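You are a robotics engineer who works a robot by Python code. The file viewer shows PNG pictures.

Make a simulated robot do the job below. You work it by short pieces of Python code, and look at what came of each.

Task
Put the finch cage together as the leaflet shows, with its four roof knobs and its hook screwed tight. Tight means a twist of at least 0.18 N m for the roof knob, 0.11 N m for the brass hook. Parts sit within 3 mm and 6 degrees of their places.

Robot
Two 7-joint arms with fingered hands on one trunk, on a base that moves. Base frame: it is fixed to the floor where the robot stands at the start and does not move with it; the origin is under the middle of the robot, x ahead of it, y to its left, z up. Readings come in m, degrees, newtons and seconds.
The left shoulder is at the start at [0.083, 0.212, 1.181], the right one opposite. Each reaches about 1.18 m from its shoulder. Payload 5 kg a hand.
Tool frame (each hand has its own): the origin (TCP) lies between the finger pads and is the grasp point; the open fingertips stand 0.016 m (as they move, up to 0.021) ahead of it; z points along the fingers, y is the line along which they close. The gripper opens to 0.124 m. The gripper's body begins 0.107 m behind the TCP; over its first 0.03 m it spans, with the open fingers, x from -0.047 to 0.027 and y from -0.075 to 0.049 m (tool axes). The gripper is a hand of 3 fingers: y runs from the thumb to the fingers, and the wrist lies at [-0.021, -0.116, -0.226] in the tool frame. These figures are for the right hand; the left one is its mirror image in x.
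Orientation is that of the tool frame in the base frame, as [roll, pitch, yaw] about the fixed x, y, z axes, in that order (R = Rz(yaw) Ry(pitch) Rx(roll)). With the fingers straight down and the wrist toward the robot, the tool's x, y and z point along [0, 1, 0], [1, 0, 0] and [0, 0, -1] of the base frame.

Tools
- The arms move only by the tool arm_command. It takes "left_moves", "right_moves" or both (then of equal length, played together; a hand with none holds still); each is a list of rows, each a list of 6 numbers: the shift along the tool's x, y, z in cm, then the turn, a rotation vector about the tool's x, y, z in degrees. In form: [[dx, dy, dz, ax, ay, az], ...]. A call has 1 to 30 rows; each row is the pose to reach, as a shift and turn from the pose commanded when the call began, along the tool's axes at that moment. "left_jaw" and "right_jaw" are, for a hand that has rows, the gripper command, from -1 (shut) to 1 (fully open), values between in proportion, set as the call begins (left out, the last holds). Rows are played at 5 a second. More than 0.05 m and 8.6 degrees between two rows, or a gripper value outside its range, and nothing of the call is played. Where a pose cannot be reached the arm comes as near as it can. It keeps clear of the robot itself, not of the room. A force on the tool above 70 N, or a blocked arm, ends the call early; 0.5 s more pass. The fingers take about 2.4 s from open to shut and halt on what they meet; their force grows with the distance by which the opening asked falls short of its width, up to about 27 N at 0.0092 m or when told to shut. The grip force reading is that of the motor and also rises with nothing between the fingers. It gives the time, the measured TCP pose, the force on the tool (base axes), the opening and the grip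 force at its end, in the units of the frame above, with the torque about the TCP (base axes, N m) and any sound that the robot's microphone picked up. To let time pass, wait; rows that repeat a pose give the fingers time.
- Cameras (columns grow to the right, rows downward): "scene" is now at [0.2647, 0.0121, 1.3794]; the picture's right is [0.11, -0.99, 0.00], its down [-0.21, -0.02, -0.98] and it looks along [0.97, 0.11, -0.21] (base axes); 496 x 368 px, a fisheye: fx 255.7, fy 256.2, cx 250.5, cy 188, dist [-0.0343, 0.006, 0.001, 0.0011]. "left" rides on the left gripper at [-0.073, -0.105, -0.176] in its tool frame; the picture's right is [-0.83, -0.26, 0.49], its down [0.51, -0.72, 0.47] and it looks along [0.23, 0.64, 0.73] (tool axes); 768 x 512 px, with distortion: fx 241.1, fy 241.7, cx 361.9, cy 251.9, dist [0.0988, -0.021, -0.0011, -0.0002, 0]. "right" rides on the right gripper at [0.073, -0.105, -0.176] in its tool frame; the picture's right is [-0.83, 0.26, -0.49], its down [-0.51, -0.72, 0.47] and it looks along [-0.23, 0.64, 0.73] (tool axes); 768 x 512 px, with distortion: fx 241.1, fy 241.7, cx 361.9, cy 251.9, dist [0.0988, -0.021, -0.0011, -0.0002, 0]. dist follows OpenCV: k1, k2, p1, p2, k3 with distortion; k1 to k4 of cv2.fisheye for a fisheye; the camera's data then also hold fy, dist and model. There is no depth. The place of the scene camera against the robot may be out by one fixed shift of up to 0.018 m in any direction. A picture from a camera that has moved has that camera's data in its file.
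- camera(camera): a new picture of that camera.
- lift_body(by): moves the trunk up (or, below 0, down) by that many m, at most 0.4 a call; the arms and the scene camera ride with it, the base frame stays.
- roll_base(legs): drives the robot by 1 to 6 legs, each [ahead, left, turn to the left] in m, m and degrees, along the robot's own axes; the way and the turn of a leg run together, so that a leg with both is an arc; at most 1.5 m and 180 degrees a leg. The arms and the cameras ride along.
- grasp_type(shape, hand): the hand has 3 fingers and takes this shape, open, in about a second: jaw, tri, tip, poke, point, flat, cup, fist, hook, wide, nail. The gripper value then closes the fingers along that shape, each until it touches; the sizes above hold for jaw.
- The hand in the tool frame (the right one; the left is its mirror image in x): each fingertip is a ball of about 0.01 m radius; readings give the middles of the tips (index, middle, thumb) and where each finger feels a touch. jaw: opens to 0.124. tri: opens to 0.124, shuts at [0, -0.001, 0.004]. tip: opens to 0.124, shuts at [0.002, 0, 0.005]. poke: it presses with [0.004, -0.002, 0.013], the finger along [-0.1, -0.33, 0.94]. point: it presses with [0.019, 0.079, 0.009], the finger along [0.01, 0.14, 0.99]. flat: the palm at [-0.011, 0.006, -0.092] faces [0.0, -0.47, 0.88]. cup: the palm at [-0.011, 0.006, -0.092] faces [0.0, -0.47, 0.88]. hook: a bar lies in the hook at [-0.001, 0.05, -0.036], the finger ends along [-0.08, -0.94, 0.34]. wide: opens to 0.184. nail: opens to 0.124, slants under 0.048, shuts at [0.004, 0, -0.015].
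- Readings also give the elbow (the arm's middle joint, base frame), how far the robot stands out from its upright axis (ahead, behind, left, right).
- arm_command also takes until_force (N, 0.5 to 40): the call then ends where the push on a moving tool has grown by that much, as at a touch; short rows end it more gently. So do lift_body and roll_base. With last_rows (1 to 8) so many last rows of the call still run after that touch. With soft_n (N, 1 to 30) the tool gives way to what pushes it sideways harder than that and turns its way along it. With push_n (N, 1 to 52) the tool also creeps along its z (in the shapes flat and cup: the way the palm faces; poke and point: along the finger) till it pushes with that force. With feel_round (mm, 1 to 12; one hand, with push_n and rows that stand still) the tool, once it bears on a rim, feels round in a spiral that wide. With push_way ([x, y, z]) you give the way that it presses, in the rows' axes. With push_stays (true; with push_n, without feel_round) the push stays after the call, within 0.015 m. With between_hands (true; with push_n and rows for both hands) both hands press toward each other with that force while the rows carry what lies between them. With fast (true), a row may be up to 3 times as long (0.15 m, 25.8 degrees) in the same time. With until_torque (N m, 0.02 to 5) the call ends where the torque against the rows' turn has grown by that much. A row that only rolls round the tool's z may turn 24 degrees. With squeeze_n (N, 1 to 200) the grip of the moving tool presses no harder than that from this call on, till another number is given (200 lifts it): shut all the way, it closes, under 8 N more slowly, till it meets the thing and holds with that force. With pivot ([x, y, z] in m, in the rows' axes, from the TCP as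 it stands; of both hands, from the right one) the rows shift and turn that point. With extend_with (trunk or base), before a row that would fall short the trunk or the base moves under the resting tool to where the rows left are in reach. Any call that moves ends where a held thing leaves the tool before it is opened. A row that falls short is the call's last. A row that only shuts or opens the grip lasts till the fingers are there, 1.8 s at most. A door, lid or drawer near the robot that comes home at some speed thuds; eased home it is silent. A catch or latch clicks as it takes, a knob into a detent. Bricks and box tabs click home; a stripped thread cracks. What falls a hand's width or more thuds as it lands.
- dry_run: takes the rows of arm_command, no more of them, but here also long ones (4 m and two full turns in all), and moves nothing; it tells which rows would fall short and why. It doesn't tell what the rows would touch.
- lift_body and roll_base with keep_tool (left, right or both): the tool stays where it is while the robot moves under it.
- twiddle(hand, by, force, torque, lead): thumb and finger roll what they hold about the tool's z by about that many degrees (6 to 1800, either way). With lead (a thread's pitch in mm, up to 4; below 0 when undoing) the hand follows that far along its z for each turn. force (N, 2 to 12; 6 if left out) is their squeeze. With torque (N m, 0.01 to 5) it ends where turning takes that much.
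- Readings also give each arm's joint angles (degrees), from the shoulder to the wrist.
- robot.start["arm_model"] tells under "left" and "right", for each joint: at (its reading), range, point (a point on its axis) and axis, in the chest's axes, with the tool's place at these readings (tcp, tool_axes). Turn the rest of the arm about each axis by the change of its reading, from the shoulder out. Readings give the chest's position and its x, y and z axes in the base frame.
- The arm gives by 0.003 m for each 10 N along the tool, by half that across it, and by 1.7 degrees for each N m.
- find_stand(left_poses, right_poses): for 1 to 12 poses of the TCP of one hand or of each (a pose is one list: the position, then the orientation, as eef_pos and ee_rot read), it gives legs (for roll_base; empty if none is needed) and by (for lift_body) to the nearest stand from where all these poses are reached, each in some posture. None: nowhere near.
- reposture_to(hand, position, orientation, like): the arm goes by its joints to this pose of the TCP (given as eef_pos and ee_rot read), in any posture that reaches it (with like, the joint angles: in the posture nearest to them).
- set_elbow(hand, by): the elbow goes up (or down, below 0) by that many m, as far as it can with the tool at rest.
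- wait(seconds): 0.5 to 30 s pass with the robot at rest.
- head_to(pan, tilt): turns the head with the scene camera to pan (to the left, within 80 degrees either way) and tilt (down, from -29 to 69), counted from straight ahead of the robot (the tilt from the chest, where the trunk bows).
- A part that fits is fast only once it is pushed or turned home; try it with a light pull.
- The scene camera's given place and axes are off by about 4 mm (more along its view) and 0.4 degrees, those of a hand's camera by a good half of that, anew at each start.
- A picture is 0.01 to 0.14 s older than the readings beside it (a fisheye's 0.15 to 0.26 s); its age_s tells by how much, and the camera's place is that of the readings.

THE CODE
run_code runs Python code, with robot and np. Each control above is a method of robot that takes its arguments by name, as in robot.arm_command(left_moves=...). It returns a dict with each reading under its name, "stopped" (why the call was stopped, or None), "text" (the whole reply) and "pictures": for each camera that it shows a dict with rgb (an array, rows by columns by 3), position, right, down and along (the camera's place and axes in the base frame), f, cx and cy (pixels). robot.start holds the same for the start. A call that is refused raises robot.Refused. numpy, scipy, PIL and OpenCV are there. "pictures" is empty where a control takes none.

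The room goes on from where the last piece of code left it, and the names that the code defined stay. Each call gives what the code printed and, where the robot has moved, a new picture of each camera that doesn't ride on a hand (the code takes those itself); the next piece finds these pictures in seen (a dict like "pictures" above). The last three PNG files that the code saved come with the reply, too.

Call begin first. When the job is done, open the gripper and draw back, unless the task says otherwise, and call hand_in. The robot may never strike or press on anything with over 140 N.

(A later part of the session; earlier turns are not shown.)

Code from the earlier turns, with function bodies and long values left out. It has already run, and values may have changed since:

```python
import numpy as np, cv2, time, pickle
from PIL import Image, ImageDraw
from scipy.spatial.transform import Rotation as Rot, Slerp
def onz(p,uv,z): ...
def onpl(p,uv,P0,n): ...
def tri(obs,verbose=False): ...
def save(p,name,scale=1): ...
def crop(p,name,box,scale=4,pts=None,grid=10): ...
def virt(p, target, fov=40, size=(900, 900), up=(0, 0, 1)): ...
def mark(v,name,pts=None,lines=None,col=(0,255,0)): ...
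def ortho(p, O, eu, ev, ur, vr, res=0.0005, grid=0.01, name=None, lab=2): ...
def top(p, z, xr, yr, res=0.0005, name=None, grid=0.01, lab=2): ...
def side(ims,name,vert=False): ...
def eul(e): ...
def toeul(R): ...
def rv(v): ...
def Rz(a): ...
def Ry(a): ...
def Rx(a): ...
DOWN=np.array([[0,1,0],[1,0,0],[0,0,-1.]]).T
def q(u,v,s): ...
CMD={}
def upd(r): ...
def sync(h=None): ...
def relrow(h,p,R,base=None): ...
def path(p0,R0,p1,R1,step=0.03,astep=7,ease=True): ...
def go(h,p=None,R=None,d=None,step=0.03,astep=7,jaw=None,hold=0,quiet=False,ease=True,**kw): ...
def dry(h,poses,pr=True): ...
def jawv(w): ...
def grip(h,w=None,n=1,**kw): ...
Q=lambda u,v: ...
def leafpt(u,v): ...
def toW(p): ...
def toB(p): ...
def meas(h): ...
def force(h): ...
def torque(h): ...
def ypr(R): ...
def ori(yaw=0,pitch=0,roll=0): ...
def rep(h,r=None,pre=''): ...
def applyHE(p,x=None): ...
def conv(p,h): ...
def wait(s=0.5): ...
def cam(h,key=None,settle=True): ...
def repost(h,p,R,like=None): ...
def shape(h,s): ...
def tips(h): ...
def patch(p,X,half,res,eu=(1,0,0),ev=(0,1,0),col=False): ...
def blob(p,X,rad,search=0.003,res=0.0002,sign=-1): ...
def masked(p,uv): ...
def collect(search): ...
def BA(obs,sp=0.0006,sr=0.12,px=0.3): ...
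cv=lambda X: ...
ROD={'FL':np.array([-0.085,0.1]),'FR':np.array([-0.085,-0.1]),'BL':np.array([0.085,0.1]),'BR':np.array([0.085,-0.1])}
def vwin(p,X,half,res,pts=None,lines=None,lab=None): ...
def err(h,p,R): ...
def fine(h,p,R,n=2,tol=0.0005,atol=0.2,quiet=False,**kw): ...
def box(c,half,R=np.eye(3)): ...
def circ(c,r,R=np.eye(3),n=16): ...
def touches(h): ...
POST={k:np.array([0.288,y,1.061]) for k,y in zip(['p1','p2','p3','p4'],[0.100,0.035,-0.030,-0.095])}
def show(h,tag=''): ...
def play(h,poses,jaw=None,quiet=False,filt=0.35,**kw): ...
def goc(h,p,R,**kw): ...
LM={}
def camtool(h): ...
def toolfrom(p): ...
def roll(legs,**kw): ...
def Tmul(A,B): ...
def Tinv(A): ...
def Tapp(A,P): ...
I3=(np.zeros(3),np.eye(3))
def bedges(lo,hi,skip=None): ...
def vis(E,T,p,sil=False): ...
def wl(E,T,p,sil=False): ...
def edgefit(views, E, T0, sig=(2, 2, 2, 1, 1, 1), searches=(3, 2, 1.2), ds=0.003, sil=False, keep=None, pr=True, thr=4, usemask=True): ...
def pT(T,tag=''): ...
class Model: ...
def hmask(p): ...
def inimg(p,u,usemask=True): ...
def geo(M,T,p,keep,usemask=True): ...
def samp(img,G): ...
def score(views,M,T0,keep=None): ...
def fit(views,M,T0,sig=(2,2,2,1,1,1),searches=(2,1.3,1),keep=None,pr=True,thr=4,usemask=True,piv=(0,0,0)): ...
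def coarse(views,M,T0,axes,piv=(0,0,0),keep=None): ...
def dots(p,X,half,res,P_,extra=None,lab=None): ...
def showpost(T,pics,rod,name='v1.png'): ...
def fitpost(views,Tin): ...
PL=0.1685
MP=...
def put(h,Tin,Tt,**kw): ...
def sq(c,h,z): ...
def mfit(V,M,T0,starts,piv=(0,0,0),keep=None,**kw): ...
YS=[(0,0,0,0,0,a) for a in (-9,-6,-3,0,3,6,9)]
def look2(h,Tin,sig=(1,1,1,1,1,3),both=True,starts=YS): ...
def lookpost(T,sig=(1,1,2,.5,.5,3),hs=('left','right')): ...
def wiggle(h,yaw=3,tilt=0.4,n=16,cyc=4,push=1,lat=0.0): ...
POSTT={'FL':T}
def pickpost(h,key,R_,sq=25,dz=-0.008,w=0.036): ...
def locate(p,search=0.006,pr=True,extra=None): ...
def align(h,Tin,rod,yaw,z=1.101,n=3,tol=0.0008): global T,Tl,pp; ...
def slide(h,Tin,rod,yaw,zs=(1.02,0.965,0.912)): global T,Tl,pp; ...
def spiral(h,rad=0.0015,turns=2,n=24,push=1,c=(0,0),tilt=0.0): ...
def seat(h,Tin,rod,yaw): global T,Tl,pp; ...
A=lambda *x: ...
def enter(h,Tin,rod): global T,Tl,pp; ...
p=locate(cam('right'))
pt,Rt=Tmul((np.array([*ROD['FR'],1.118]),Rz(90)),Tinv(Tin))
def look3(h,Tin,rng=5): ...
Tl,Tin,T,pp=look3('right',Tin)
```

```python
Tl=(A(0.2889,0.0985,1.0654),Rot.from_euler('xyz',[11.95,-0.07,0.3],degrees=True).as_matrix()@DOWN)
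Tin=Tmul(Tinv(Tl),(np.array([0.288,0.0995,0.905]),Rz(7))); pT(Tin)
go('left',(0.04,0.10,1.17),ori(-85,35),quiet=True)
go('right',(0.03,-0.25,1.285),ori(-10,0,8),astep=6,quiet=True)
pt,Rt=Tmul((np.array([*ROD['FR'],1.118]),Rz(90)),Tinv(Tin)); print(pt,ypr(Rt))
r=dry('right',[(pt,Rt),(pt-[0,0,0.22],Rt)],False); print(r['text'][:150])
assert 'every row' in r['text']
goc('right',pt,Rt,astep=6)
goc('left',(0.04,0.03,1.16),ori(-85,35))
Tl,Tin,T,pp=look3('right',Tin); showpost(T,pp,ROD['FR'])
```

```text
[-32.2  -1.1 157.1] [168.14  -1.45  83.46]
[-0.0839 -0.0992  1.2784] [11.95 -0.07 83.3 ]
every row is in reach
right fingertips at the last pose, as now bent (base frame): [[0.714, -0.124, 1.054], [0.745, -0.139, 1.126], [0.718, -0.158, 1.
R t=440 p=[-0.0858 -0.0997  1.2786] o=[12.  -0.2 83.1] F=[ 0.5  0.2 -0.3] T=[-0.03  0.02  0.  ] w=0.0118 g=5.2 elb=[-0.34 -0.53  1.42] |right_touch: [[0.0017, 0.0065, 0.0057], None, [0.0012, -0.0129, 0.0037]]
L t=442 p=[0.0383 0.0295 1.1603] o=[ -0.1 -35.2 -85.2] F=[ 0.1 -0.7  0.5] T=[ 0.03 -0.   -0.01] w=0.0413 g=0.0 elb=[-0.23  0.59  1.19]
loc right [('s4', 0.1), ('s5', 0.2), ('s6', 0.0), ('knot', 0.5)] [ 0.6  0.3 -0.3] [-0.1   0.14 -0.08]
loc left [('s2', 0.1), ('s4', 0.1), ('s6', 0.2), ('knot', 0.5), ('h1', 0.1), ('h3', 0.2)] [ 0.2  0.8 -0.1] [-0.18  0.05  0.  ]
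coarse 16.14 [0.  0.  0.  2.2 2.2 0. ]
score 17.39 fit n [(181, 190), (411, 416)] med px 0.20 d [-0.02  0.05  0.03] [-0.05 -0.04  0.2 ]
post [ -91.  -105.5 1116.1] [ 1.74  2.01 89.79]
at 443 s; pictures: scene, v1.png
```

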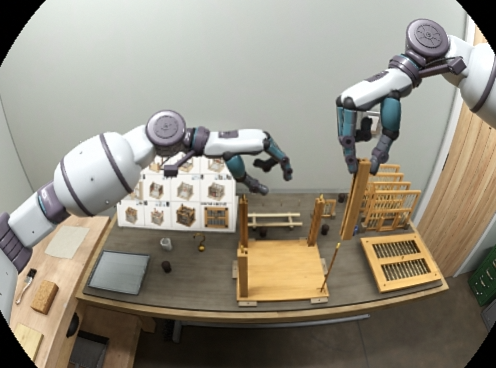

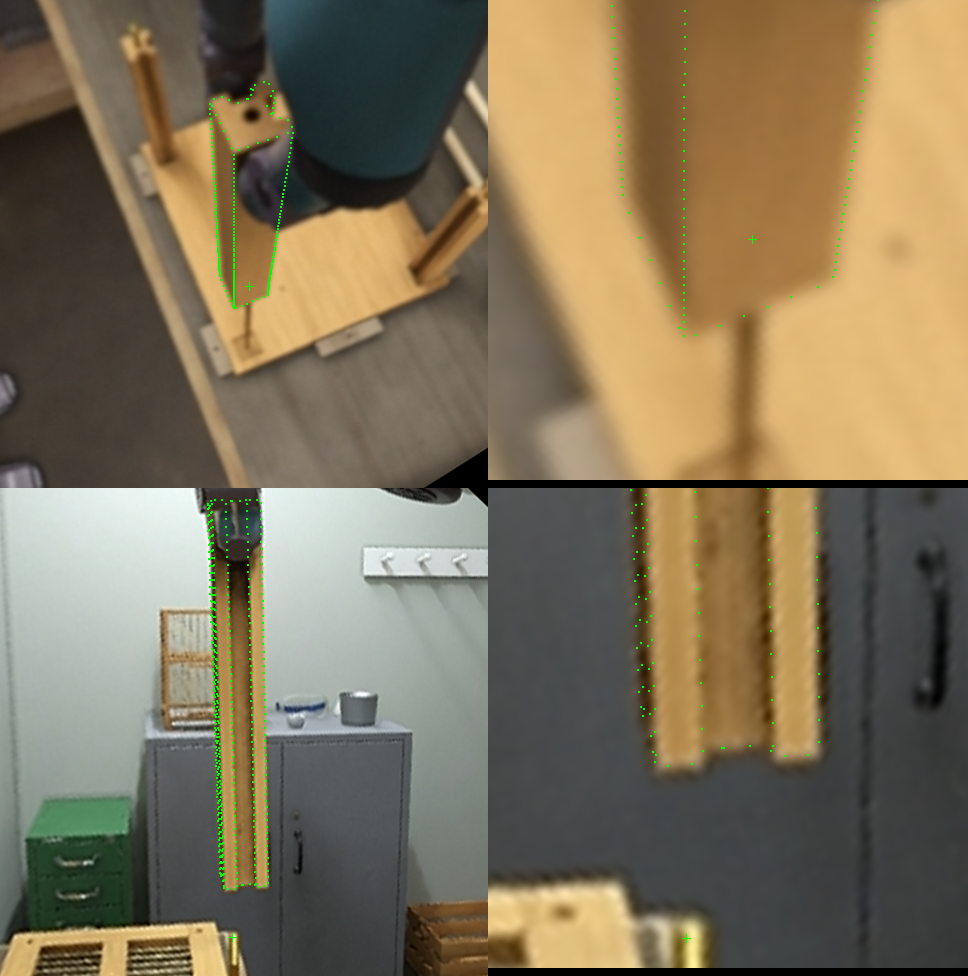

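```python
Tin=align('right',Tin,ROD['FR'],90,z=1.104,n=2,tol=0.001)
Tin=align('right',Tin,ROD['FR'],90,z=1.097,n=4,tol=0.0006)
Tin,ok=enter('right',Tin,ROD['FR']); print(ok)
if ok: Tin,r=slide('right',Tin,ROD['FR'],90,zs=(1.02,0.965,0.913))
showpost(T,pp,ROD['FR'])
```

```text
score 16.79 fit n [(179, 184), (404, 416)] med px 0.26 d [-0.42  0.12  0.87] [-0.04 -0.14 -0.03]
post [ -85.6 -103.3 1109.6] [ 0.13 -0.5  90.58]
tool [-0.0821 -0.1008  1.2671] [10.3361 -2.3503 83.5432]
score 14.27 fit n [(117, 189), (405, 416)] med px 0.30 d [-0.19  0.28  0.35] [-0.1  -0.   -0.02]
post [ -86.1 -108.6 1105.3] [ 0.44  1.62 91.71]
tool [-0.0806 -0.099   1.2606] [ 9.9044 -1.3823 82.8433]
!! off by [-0.0038  0.0034  0.0015] 0.6 time: 446.6
left_eef_pos: [0.8226, 0.0063, 1.1604]
left_ee_rot: [144.8, 0.1, 12.1]
left_wrist_force: [0.0, 0.6, -0.6]
left_ft_torque: [0.03, -0.04, -0.01]
left_gripper_width: 0.0413
left_grip_force: 0.2
left_shape: tip
left_fingertips: [[-0.0011, 0.0293, 0.0048], [0.013, -0.0047, -0.0574], [-0.0004,
R t=447 p=[-0.0842 -0.0917  1.2541] o=[10.1 -3.4 81.3] F=[-0.3 -0.8  2.3] T=[-0.01 -0.01  0.06] w=0.013 g=9.2 elb=[-0.35 -0.54  1.4 ] STOP:off |right_touch: [[0.0034, 0.0073, 0.0048], None, [0.0008, -0.0132, 0.0047]]
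score 16.55 fit n [(177, 184), (385, 416)] med px 0.14 d [-0.19  0.07  0.45] [-0.02 -0.06 -0.18]
post [ -85.1  -94.4 1099.5] [-0.37 -1.19 85.44]
tool [-0.0825 -0.0923  1.2539] [ 9.9232 -3.541  81.4095]
score 16.56 fit n [(151, 185), (399, 416)] med px 0.15 d [0.03 0.07 0.13] [-0.03  0.01 -0.2 ]
post [ -85.9  -95.7 1099.3] [-0.08 -0.99 85.96]
tool [-0.0829 -0.0935  1.2533] [10.1158 -2.6064 85.6971]
score 15.75 fit n [(125, 184), (401, 416)] med px 0.23 d [-0.02  0.07  0.07] [-0.01  0.78  0.12]
post [ -81.1 -101.7 1096. ] [-1.31  0.5  86.24]
tool [-0.0806 -0.0947  1.249 ] [10.4421 -1.257  89.7568]
score 16.16 fit n [(125, 182), (407, 416)] med px 0.26 d [-0.06 -0.    0.13] [-0.01 -0.24 -0.03]
post [ -84.6  -95.8 1096.4] [-0.14 -1.47 85.7 ]
tool [-0.0813 -0.0947  1.2489] [11.7722 -1.9021 93.4751]
R t=455 p=[-0.0836 -0.0939  1.2458] o=[11.7 -2.  93.5] F=[ 0.3  0.6 -0.2] T=[-0.02 -0.01 -0.03] w=0.0136 g=5.7 elb=[-0.32 -0.53  1.4 ] STOP:stopped in row 7 (right hand): the force on the tool changed by as much as was asked; the commanded pose now lies on the row's line, as far along as the tool got |right_touch: [[0.0015, 0.0069, 0.0047], None, [0.0005, -0.0125, 0.0041]] |stopped in row 7 (right hand): the force on the tool changed by as much as was asked; the commanded pose now lies on the row's line, as far along as the tool got
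score 16.04 fit n [(120, 182), (408, 416)] med px 0.34 d [ 0.19 -0.03 -0.03] [0.02 0.1  0.  ]
post [ -84.6  -96.6 1092.5] [-0.31 -1.15 86.12]
tool [-0.0821 -0.0953  1.2449] [11.7083 -2.042  93.4564]
False
at 455 s; pictures: scene, v1.png
```

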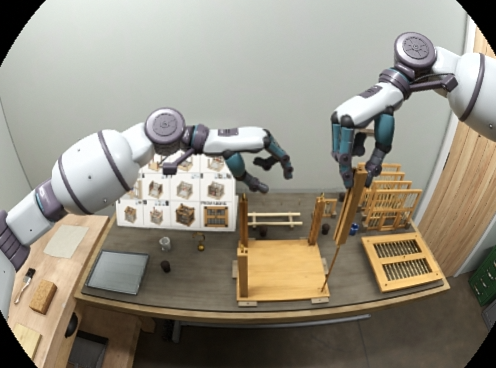

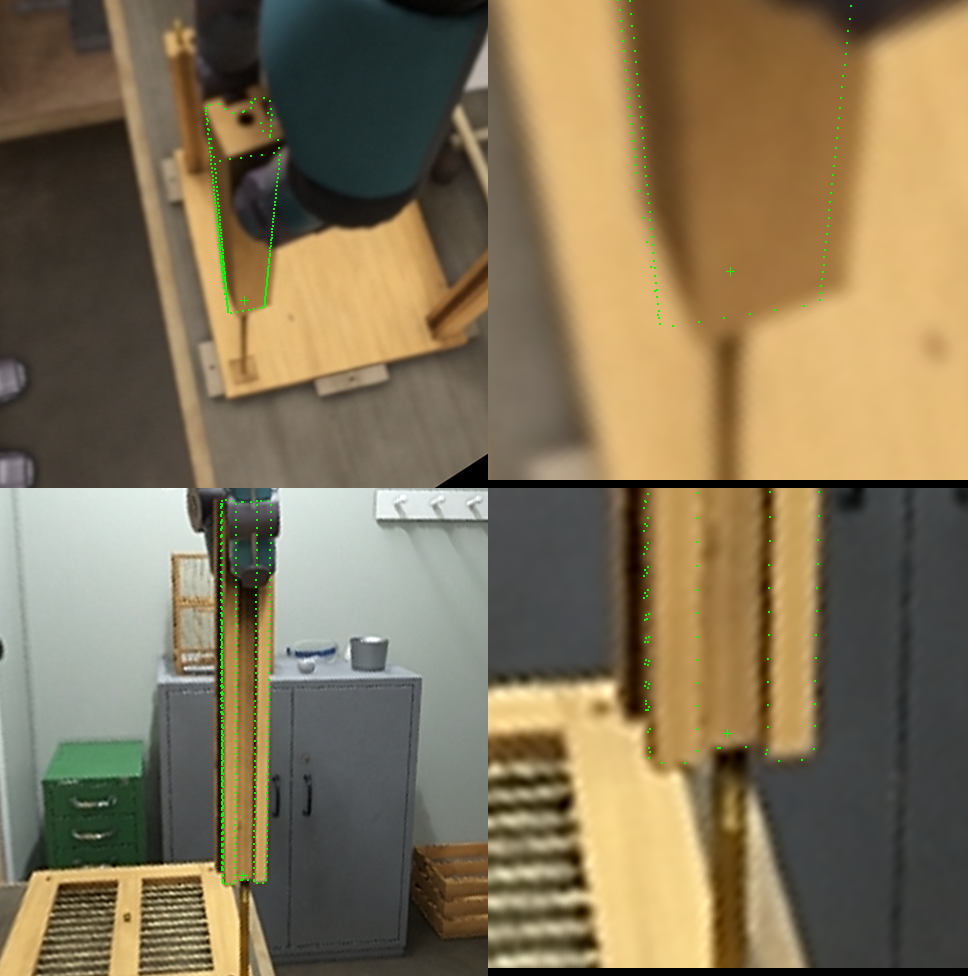

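```python
V=[(pp[0],I3),(pp[1],I3)]
T0=(A(-0.083,-0.099,1.092),Rz(98))
T1=coarse(V,MP,T0,{0:np.arange(-3,3.1,1.5),1:np.arange(-3,3.1,1.5),5:np.arange(-6,9.1,3),3:[-1,0,1],4:[-1.5,0,1.5]})
T=mfit(V,MP,T1,YS[2:5],sig=(2,2,2,1,1,3)); pT(T); print(Tapp(T,(0,0,PL)))
showpost(T,pp,ROD['FR'])
side([vwin(pp[0],meas('right')[0],0.05,0.0002)[0],vwin(pp[1],meas('right')[0],0.05,0.0002)[0]],'v2.png')
```

```text
coarse 16.47 [0.  0.  0.  0.  1.5 0. ]
score 17.00 fit n [(174, 178), (397, 416)] med px 0.13 d [ 0.1  -0.03  0.07] [-0.03 -0.09  0.08]
 [ -83.   -97.6 1092.5] [-0.32  0.19 97.6 ]
[-0.084  -0.0972  1.261 ]
at 455 s; pictures: v1.png, v2.png
```

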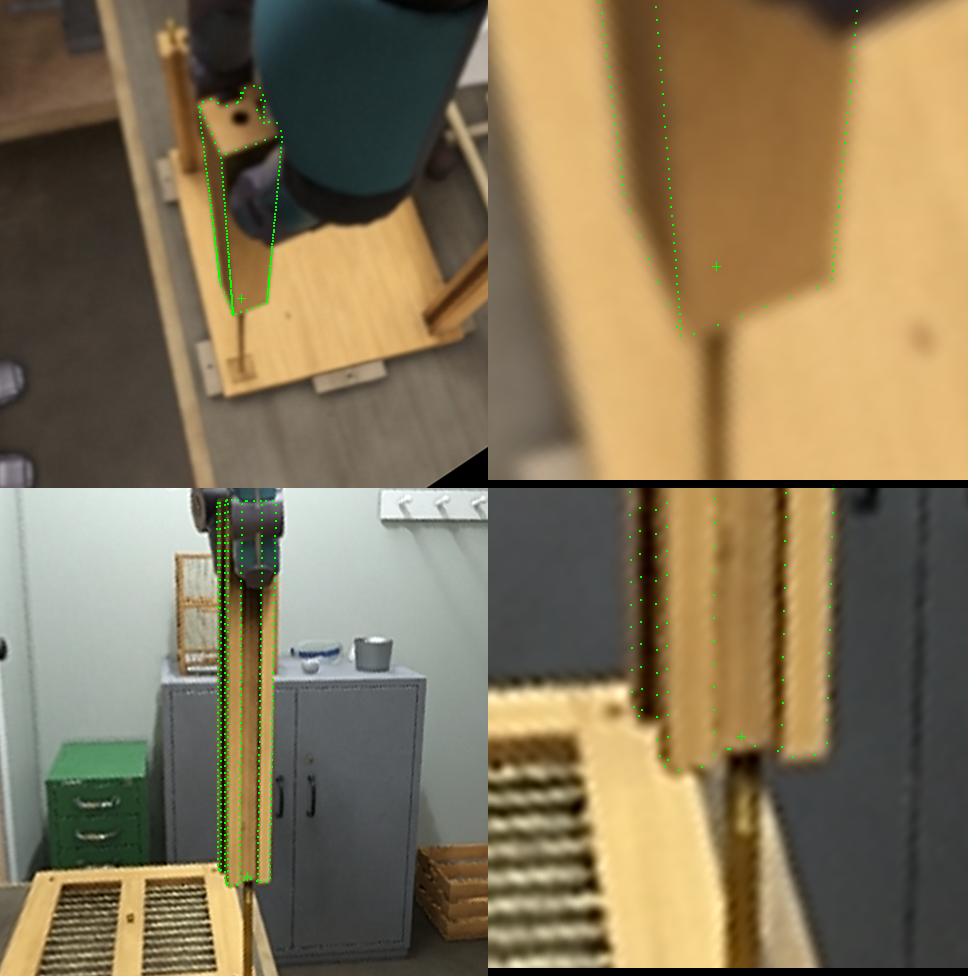

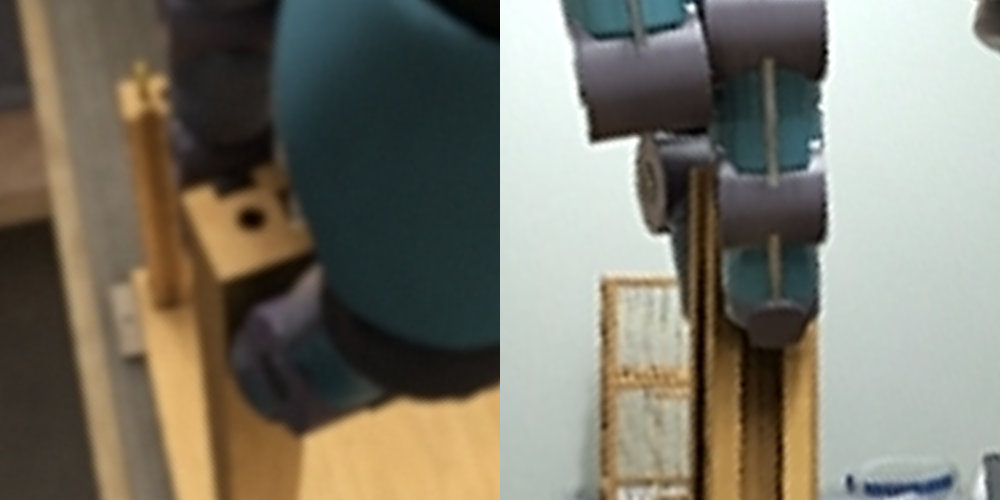

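```python
def look2(h,Tin,sig=(1,1,1,1,1,3),both=True,starts=None):
    o='right' if h=='left' else 'left'
    a=locate(cam(h),pr=False); Tl=toolfrom(a); V=[(a,Tl)]
    if both: V.append((locate(cam(o,None,False),pr=False),Tl))
    st=[(0,0,0,0,0,y) for y in (-6,-3,0,3,6)]+[(0,0,0,a_,b_,0) for a_,b_ in ((0.8,0),(-0.8,0),(0,0.8),(0,-0.8))]+[(0,0,z,0,0,0) for z in (-2.5,2.5)]
    Tin=mfit(V,MP,Tin,st,sig=sig,piv=(0,0,0.158)); T=Tmul(Tl,Tin); pT(T,'post'); print('tool',Tl[0],ypr(Tl[1])); return Tl,Tin,T,[v[0] for v in V]
Tl=toolfrom(pp[0]); Tin=Tmul(Tinv(Tl),T); CMD['right']=Tl
grip('right',None,squeeze_n=14)
go('right',d=(0,0,0.007),step=0.003,filt=0)
Tl,Tin,T,pp=look2('right',Tin)
Tin=align('right',Tin,ROD['FR'],90,z=1.099,n=2,tol=0.0006); showpost(T,pp,ROD['FR'])
```

```text
R t=456 p=[-0.0837 -0.0939  1.2463] o=[11.7 -2.  93.5] F=[-0.1 -0.2  2.1] T=[0.03 0.01 0.  ] w=0.0101 g=6.3 elb=[-0.32 -0.53  1.4 ] |right_mean force: [0.19, 0.17, 0.69] |right_touch: [[0.0019, 0.0068, 0.0057], None, [0.0006, -0.0129, 0.0031]]
R t=457 p=[-0.082  -0.095   1.2509] o=[11.7 -2.  93.5] F=[0.2 0.5 0.1] T=[-0.03 -0.03 -0.05] w=0.0101 g=6.2 elb=[-0.32 -0.52  1.4 ] |right_touch: [[0.0021, 0.007, 0.0048], None, [0.0012, -0.0129, 0.0037]]
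score 16.88 fit n [(171, 177), (398, 416)] med px 0.15 d [-0.1   0.05  0.15] [-0.04 -0.09  0.05]
post [ -82.2  -96.5 1099.1] [-0.54 -0.07 96.8 ]
tool [-0.0817 -0.0944  1.2507] [11.6978 -1.86   93.4065]
score 16.72 fit n [(178, 184), (406, 416)] med px 0.24 d [ 0.17 -0.02 -0.  ] [0.   0.08 0.1 ]
post [ -84.2  -99.9 1097.7] [-0.15  0.37 91.41]
tool [-0.0825 -0.0975  1.2509] [12.044  -1.771  86.9436]
score 16.38 fit n [(173, 185), (408, 416)] med px 0.24 d [-0.14  0.03  0.03] [-0.02 -0.06  0.05]
post [ -86.3  -99.9 1099.8] [ 0.25 -0.38 90.4 ]
tool [-0.0834 -0.0992  1.2522] [12.5832 -2.3336 85.4198]
at 461 s; pictures: scene, v1.png
```

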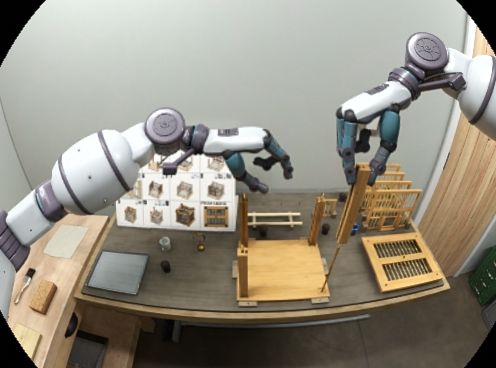

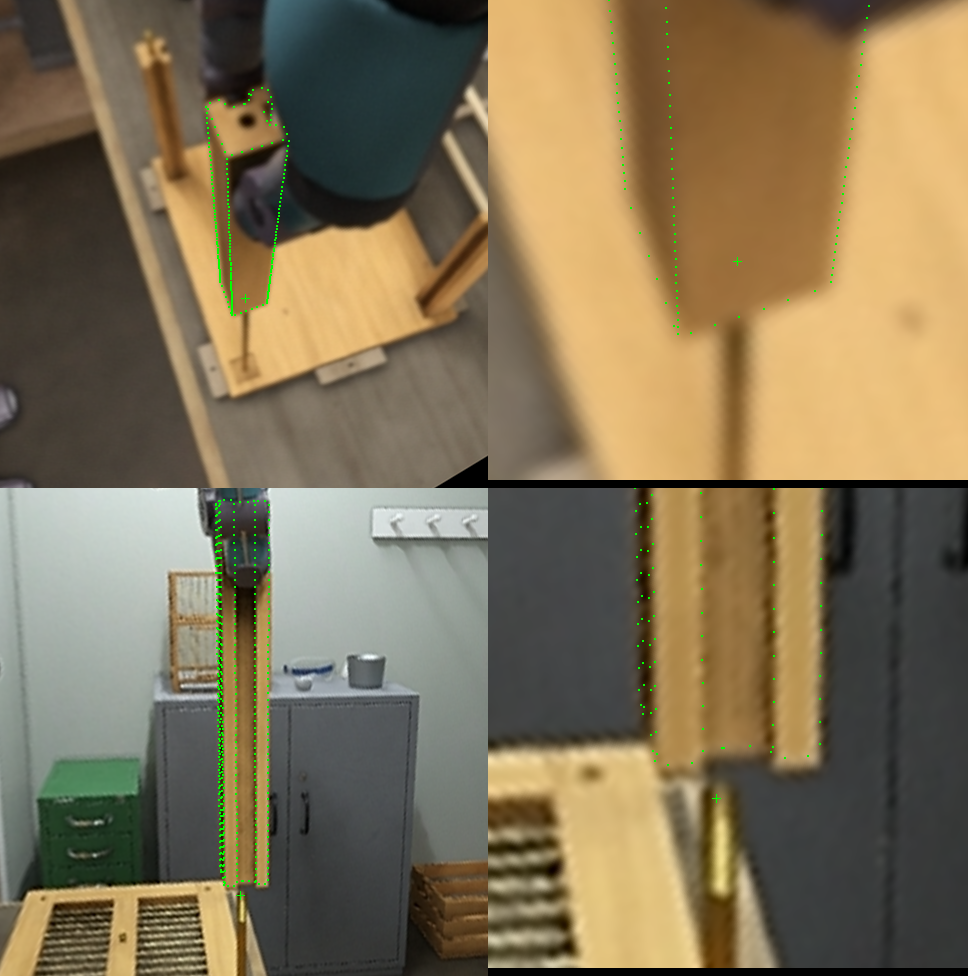

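```python
def nudge(h,Tin,rod,z=None,n=3,tol=0.0006):
    global Tl,T,pp
    for i in range(n):
        CMD[h]=Tl
        go(h,d=(*(rod-T[0][:2]),0 if z is None else z-T[0][2]),filt=0,quiet=True,hold=1)
        Tl,Tin,T,pp=look2(h,Tin)
        if np.linalg.norm(T[0][:2]-rod)<tol: break
    return Tin
Tin=nudge('right',Tin,ROD['FR'],1.0975)
if np.linalg.norm(T[0][:2]-ROD['FR'])<0.0008:
    Tin,ok=enter('right',Tin,ROD['FR']); print(ok)
showpost(T,pp,ROD['FR'])
```

```text
score 16.14 fit n [(175, 184), (402, 416)] med px 0.24 d [-0.04  0.01  0.09] [-0.01 -0.01  0.03]
post [ -84.6 -100.3 1098.2] [ 0.35 -0.35 90.71]
tool [-0.0813 -0.0995  1.2508] [12.6097 -2.3854 85.3702]
R t=467 p=[-0.0822 -0.0998  1.2307] o=[12.6 -2.2 85.3] F=[-0.3  0.  -0.8] T=[0.02 0.03 0.  ] w=0.0107 g=6.3 elb=[-0.33 -0.54  1.39] STOP:stopped in row 22 (right hand): the force on the tool changed by as much as was asked; the commanded pose now lies on the row's line, as far along as the tool got |right_touch: [[0.0033, 0.0076, 0.0059], None, [0.0011, -0.0137, 0.0039]] |stopped in row 22 (right hand): the force on the tool changed by as much as was asked; the commanded pose now lies on the row's line, as far along as the tool got
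score 16.69 fit n [(173, 188), (404, 416)] med px 0.23 d [0.07 0.01 0.05] [-0.01 -0.   -0.04]
post [ -85.9 -100.2 1077.8] [ 0.62 -0.29 91.34]
tool [-0.0818 -0.1     1.2312] [12.5753 -2.3227 85.2915]
R t=471 p=[-0.0814 -0.098   1.2282] o=[12.6 -2.2 85.3] F=[ 1.1 -0.6 -0.6] T=[ 0.03 -0.01  0.04] w=0.0126 g=6.5 elb=[-0.33 -0.54  1.39] |right_touch: [[0.0029, 0.0068, 0.0046], None, [0.0009, -0.0128, 0.0035]]
score 16.27 fit n [(176, 186), (398, 416)] med px 0.14 d [-0.   -0.01 -0.01] [ 0.01  0.01 -0.03]
post [ -85.2  -98.6 1074.9] [ 0.69 -0.38 89.91]
tool [-0.0814 -0.099   1.2283] [12.4454 -2.3013 85.3235]
score 16.39 fit n [(181, 188), (417, 433)] med px 0.20 d [-0.07  0.04 -0.01] [-0.02 -0.03 -0.  ]
post [ -85.2  -99.1 1069.3] [ 0.84 -0.38 90.42]
tool [-0.0805 -0.0993  1.2229] [12.563  -2.3358 85.3289]
True
at 474 s; pictures: scene, v1.png
```

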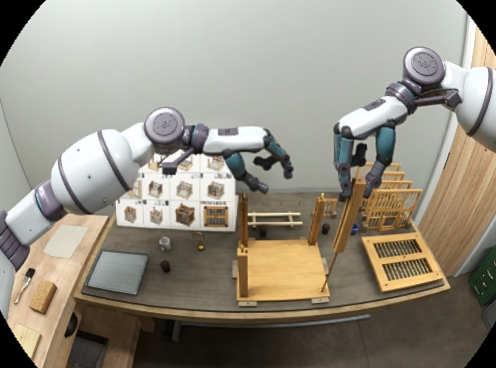

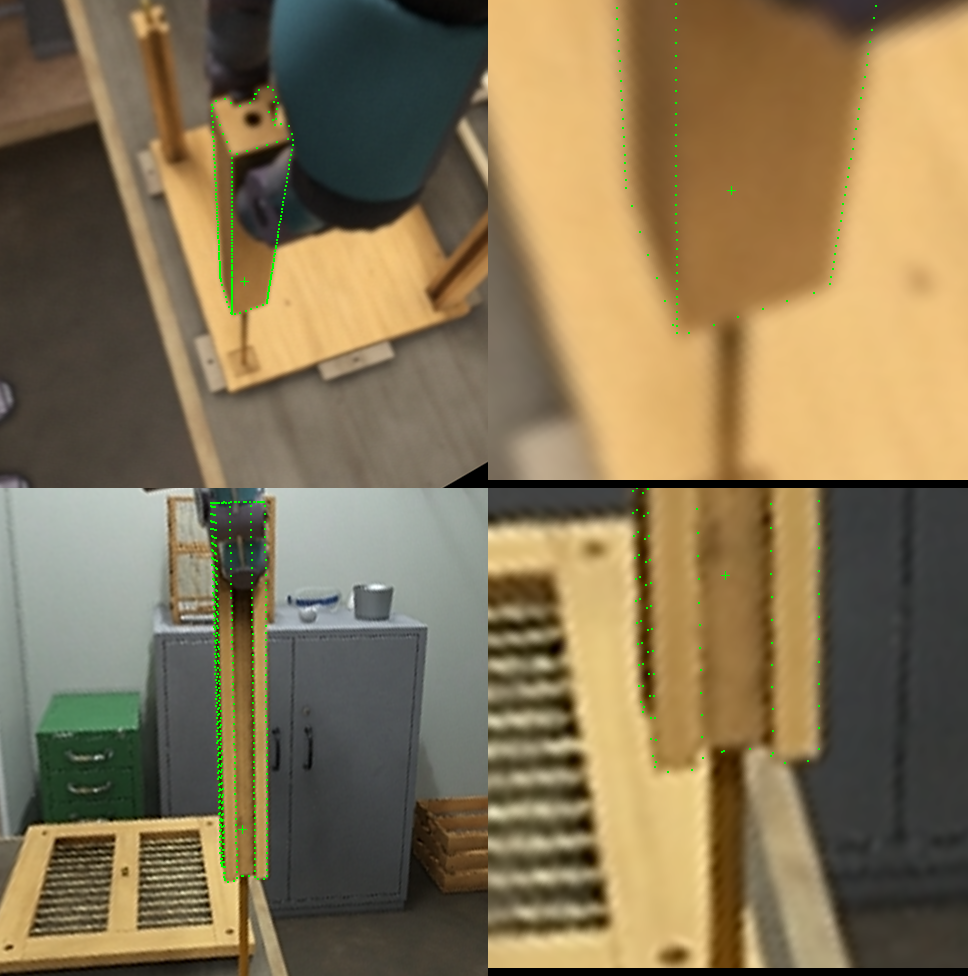

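```python
Tin,r=slide('right',Tin,ROD['FR'],90,zs=(1.02,0.965,0.913))
if not r['stopped'] and abs(np.degrees(np.arctan2(T[1][1,0],T[1][0,0]))-90)<3:
    Tin=seat('right',Tin,ROD['FR'],90)
showpost(T,pp,ROD['FR'])
```

```text
R t=476 p=[-0.0812 -0.099   1.174 ] o=[11.7 -2.  84.9] F=[ 0.4  0.6 -0.3] T=[ 0.01 -0.   -0.01] w=0.0126 g=6.7 elb=[-0.34 -0.55  1.37] |right_touch: [[0.003, 0.0075, 0.0053], None, [0.0019, -0.0135, 0.0041]]
score 15.65 fit n [(177, 186), (418, 433)] med px 0.23 d [-0.26  0.08  0.53] [-0.04 -0.15 -0.06]
post [ -84.8  -99.7 1021.9] [ 0.09 -0.75 90.37]
tool [-0.0815 -0.0996  1.1734] [11.5683 -1.9674 84.8512]
R t=479 p=[-0.0843 -0.0967  1.1172] o=[11.6 -0.9 84.5] F=[0.5 0.  0.2] T=[0.   0.01 0.02] w=0.0111 g=5.9 elb=[-0.33 -0.54  1.36] |right_touch: [[0.0026, 0.0073, 0.0059], None, [0.0008, -0.0131, 0.0048]]
score 16.04 fit n [(181, 187), (422, 433)] med px 0.21 d [ 0.05 -0.02  0.  ] [ 0.01  0.01 -0.04]
post [-84.8 -99.8 965.2] [-0.47  0.57 90.02]
tool [-0.0842 -0.0971  1.1177] [11.4374 -0.9143 84.3309]
R t=482 p=[-0.0825 -0.0974  1.0641] o=[11.7 -1.5 84.4] F=[ 0.6  0.6 -0.4] T=[ 0.01  0.02 -0.02] w=0.0111 g=6.2 elb=[-0.33 -0.55  1.34] |right_touch: [[0.0016, 0.0072, 0.0058], None, [0.0004, -0.0117, 0.0044]]
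score 15.13 fit n [(174, 183), (423, 433)] med px 0.24 d [ 0.09 -0.01  0.12] [0.01 0.03 0.03]
post [ -85.1 -100.9  910.9] [ 0.33  0.63 89.91]
tool [-0.0825 -0.0986  1.0643] [11.5216 -1.4897 84.3753]
R t=485 p=[-0.0822 -0.0993  1.0579] o=[11.6 -1.5 84.4] F=[-0.2 -0.3  0.7] T=[ 0.01 -0.01 -0.03] w=0.01 g=8.5 elb=[-0.33 -0.54  1.33] STOP:stopped in row 8 (right hand): the force on the tool changed by as much as was asked; the commanded pose now lies on the row's line, as far along as the tool got |right_touch: [[0.0025, 0.0074, 0.0061], None, [0.001, -0.013, 0.0043]] |stopped in row 8 (right hand): the force on the tool changed by as much as was asked; the commanded pose now lies on the row's line, as far along as the tool got
score 14.57 fit n [(172, 183), (421, 433)] med px 0.25 d [-0.04  0.04  0.  ] [-0.03 -0.04  0.09]
post [ -85.  -100.7  903.6] [ 0.29  0.29 89.83]
tool [-0.082  -0.0991  1.0569] [11.59   -1.5443 84.3666]
at 486 s; pictures: scene, v1.png
```

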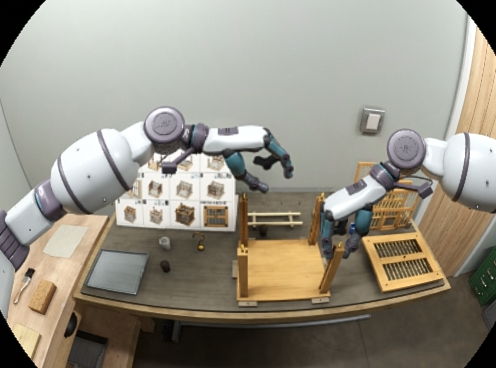

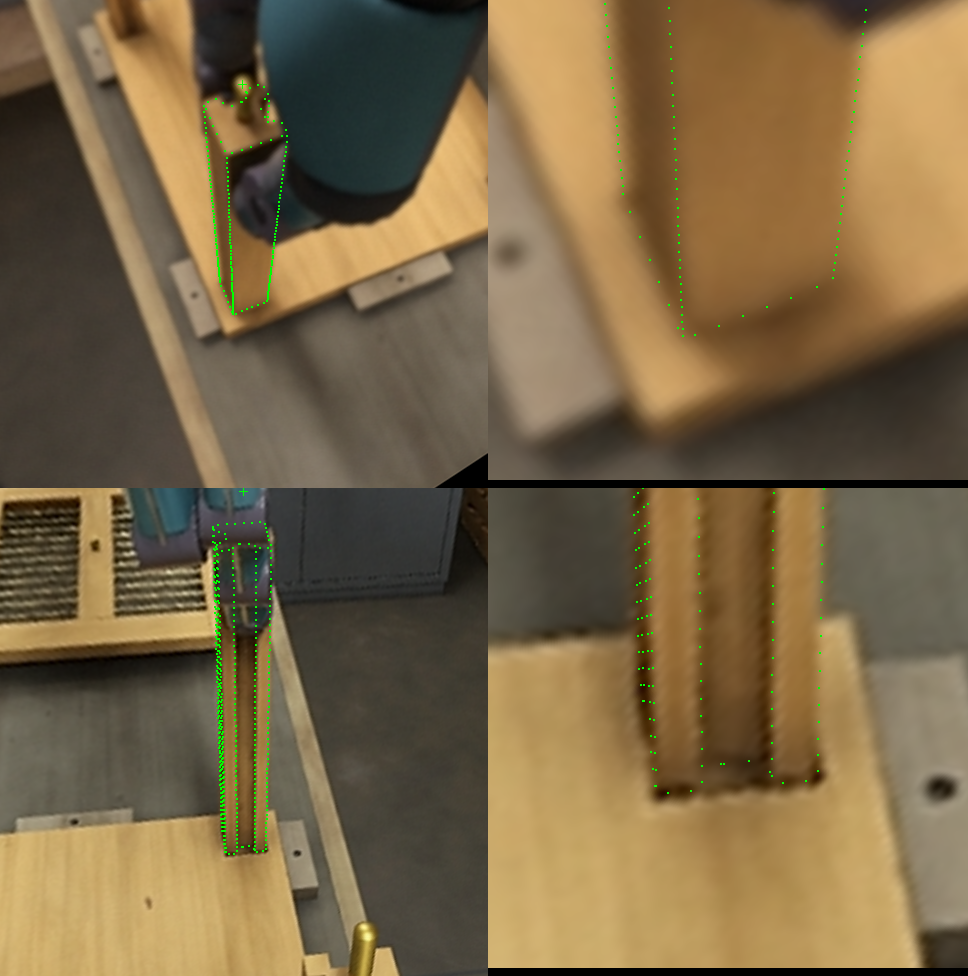

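```python
z0=Tl[0][2]; CMD['right']=Tl
wiggle('right',yaw=3,tilt=0.8,n=24,cyc=6,push=1)
Tl,Tin,T,pp=look2('right',Tin); print(Tl[0][2]-z0)
if Tl[0][2]-z0>-0.0025:
    CMD['right']=Tl; wiggle('right',yaw=3,tilt=1.1,n=24,cyc=6,push=1)
    Tl,Tin,T,pp=look2('right',Tin); print(Tl[0][2]-z0)
showpost(T,pp,ROD['FR'])
```

```text
R t=491 p=[-0.0844 -0.0985  1.0531] o=[12.  -1.9 84.6] F=[ 0.6 -0.3  1.3] T=[ 0.   -0.04  0.  ] w=0.0123 g=6.8 elb=[-0.33 -0.54  1.32] |right_touch: [[0.0019, 0.0065, 0.0056], None, [0.0018, -0.0126, 0.0038]]
score 14.64 fit n [(170, 177), (424, 433)] med px 0.25 d [0.04 0.03 0.06] [-0.    0.12  0.08]
post [ -86.7 -102.8  900.1] [ 0.51  1.14 89.54]
tool [-0.0832 -0.0989  1.0527] [11.918  -1.9535 84.5383]
-0.004191776681750969
at 492 s; pictures: scene, v1.png
```

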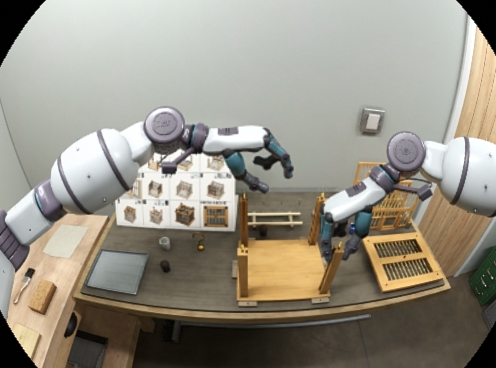

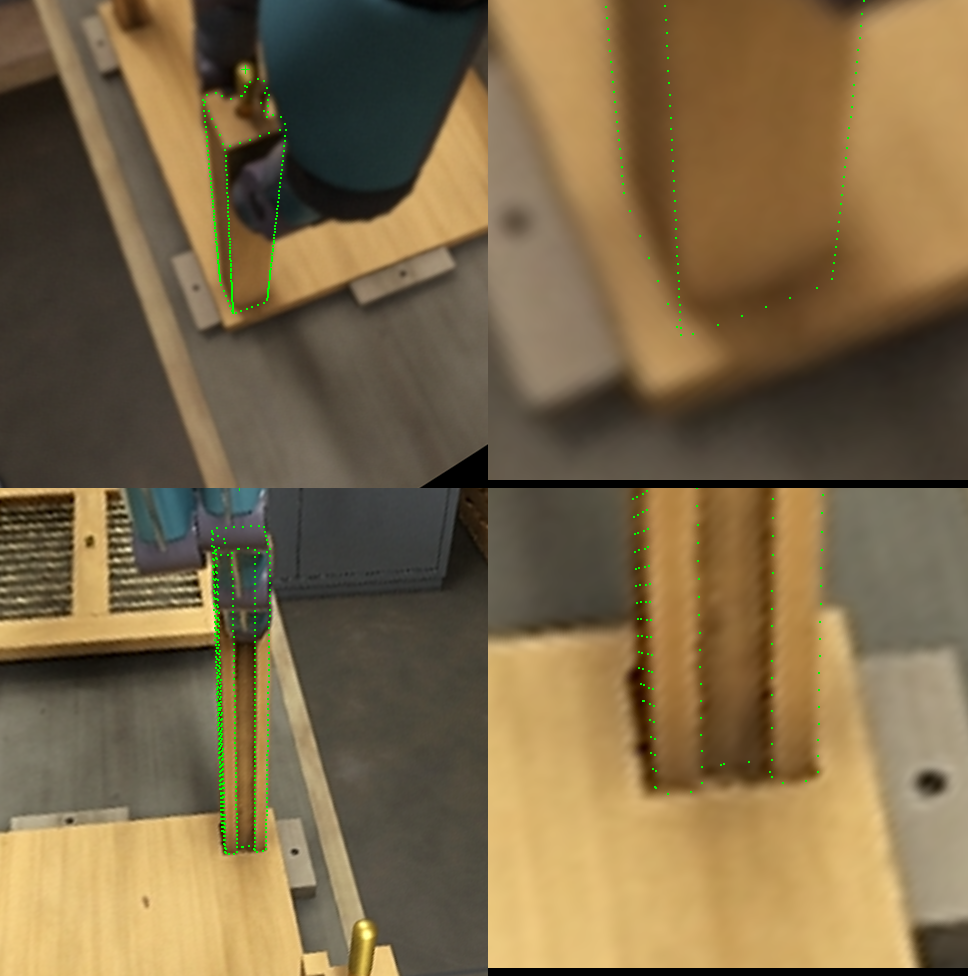

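```python
grip('right',0.04,n=2,quiet=True)
go('right',d=(0,0,0.07),quiet=True)
go('right',(-0.02,-0.33,1.22),ori(40),quiet=True)
PV=[]
for p_,R_ in [((0.04,0.03,1.16),ori(-85,35)),((0.10,0.12,1.13),ori(-45)),((0.03,0.10,1.13),ori(5)),((0.06,0.02,1.13),ori(-90))]:
    go('left',p_,R_,quiet=True); PV.append(locate(cam('left')))
YAW={'FL':0,'FR':90,'BL':-90,'BR':180}
def checkposts(PV,name='v1.png'):
    ims=[]
    for k in ROD:
        T=mfit([(p,I3) for p in PV],MP,(A(*ROD[k],0.902),Rz(YAW[k])),YS[2:5]+[(0,0,3,0,0,0)],sig=(1,1,2,.3,.3,3),piv=(0,0,0.17),keep=lambda P_:P_[:,2]>0.09,pr=False)
        print(k,'top',np.round(Tapp(T,(0,0,PL))*1000,1),'yaw',round((np.degrees(np.arctan2(T[1][1,0],T[1][0,0]))-YAW[k]+180)%360-180,1)); POSTT[k]=T
        ims.append(side([dots(p,A(*ROD[k],1.07),0.025,0.0002,MP.pts(T,p),lab=k) for p in PV],None))
    side(ims,name,True)
checkposts(PV)
```

```text
loc left [('s2', 0.1), ('s4', 0.1), ('s6', 0.1), ('knot', 0.3), ('h1', 0.1)] [ 0.1  0.4 -0.8] [-0.1   0.17  0.02]
loc left [('s2', 0.1), ('s3', 0.1), ('s4', 0.1), ('s6', 0.1), ('knot', 0.5), ('h1', 0.1), ('h3', 0.2)] [ 0.1  0.8 -0.5] [-0.07  0.07 -0.02]
loc left [('s1', 0.1), ('s2', 0.2), ('s3', 0.1), ('s4', 0.1), ('s5', 0.1), ('s6', 0.1), ('knot', 0.7)] [0.2 0.1 0.1] [-0.11  0.03 -0.04]
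loc left [('s3', 0.3), ('s4', 0.2), ('s5', 1.4), ('s6', 0.3), ('knot', 0.1), ('h1', 0.1), ('h3', 0.2)] [ 0.9  0.5 -1. ] [0.05 0.13 0.01]
Traceback (most recent call last):
  File "code74", line 16, in <module>
    checkposts(PV)
    ~~~~~~~~~~^^^^
  File "code74", line 12, in checkposts
    T=mfit([(p,I3) for p in PV],MP,(A(*ROD[k],0.902),Rz(YAW[k])),YS[2:5]+[(0,0,3,0,0,0)],sig=(1,1,2,.3,.3,3),piv=(0,0,0.17),keep=lambda P_:P_[:,2]>0.09,pr=False)
  File "code43", line 6, in mfit
    T=fit(V,M,T,piv=piv,pr=False,keep=keep,**kw); s=score(V,M,T,keep)
TypeError: fit() got multiple values for keyword argument 'pr'
at 508 s; pictures: scene
```

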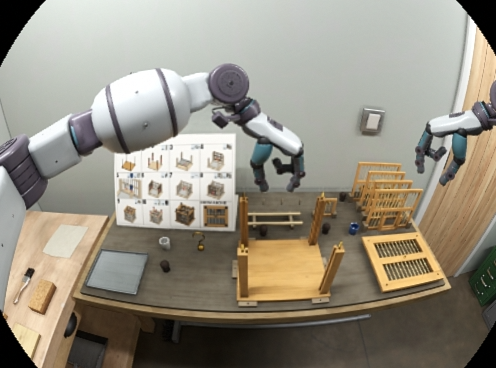

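```python
def mfit(V,M,T0,starts,piv=(0,0,0),keep=None,pr=True,**kw):
    best=(-1,None); piv=np.array(piv,float)
    for x in starts:
        x=np.array(x,float); R=rv(x[3:]); T=Tmul(T0,(x[:3]*1e-3+piv-R@piv,R))
        T=fit(V,M,T,piv=piv,pr=False,keep=keep,**kw); s=score(V,M,T,keep)
        if s>best[0]: best=(s,T)
    if pr: print('score %.2f'%best[0],end=' ')
    return fit(V,M,best[1],piv=piv,keep=keep,pr=pr,**{**kw,'searches':(1,)})
KN=LM.pop('knot')
for p in PV: locate(p,pr=False); b=blob(p,KN[0],0.002,0.003); print((b[2]-KN[0])*1000 if b else None)
checkposts(PV)
```

```text
[-0.4644 -0.2282  0.    ]
[-0.4647 -0.301   0.    ]
[-0.5237 -0.1373  0.    ]
[-0.2625 -0.0995  0.    ]
FL top [ -85.1   99.7 1070.6] yaw -0.5
FR top [ -85.9 -101.2 1070.2] yaw -0.5
BL top [  84.4   99.7 1070.8] yaw -2.0
BR top [  85.1 -100.5 1070.2] yaw 0.6
at 508 s; pictures: v1.png
```

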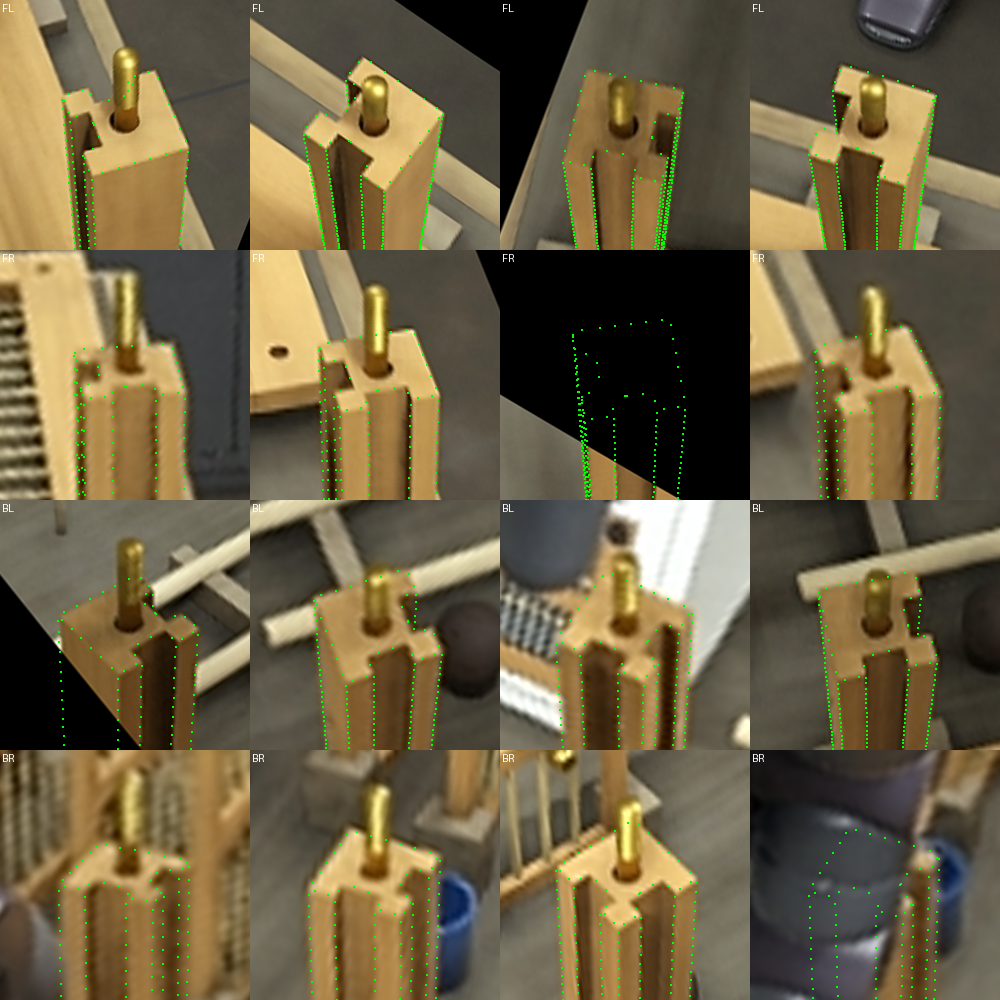

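```python
go('left',(0.0,0.25,1.15),ori(-30),quiet=True)
TV=[]
for p_,R_ in [((0.02,0.42,1.05),ori(10)),((0.0,0.58,1.02),ori(-10)),((-0.03,0.60,1.0),ori(-50))]:
    r=go('left',p_,R_,quiet=True); TV.append(cam('left'))
side([Image.fromarray(p['rgb']) for p in TV[:2]],'v1.png')
side([top(p,0.90,(-0.13,0.09),(0.33,0.59),0.0004) for p in TV[1:]],'v2.png')
```

```text
at 518 s; pictures: scene, v1.png, v2.png
```

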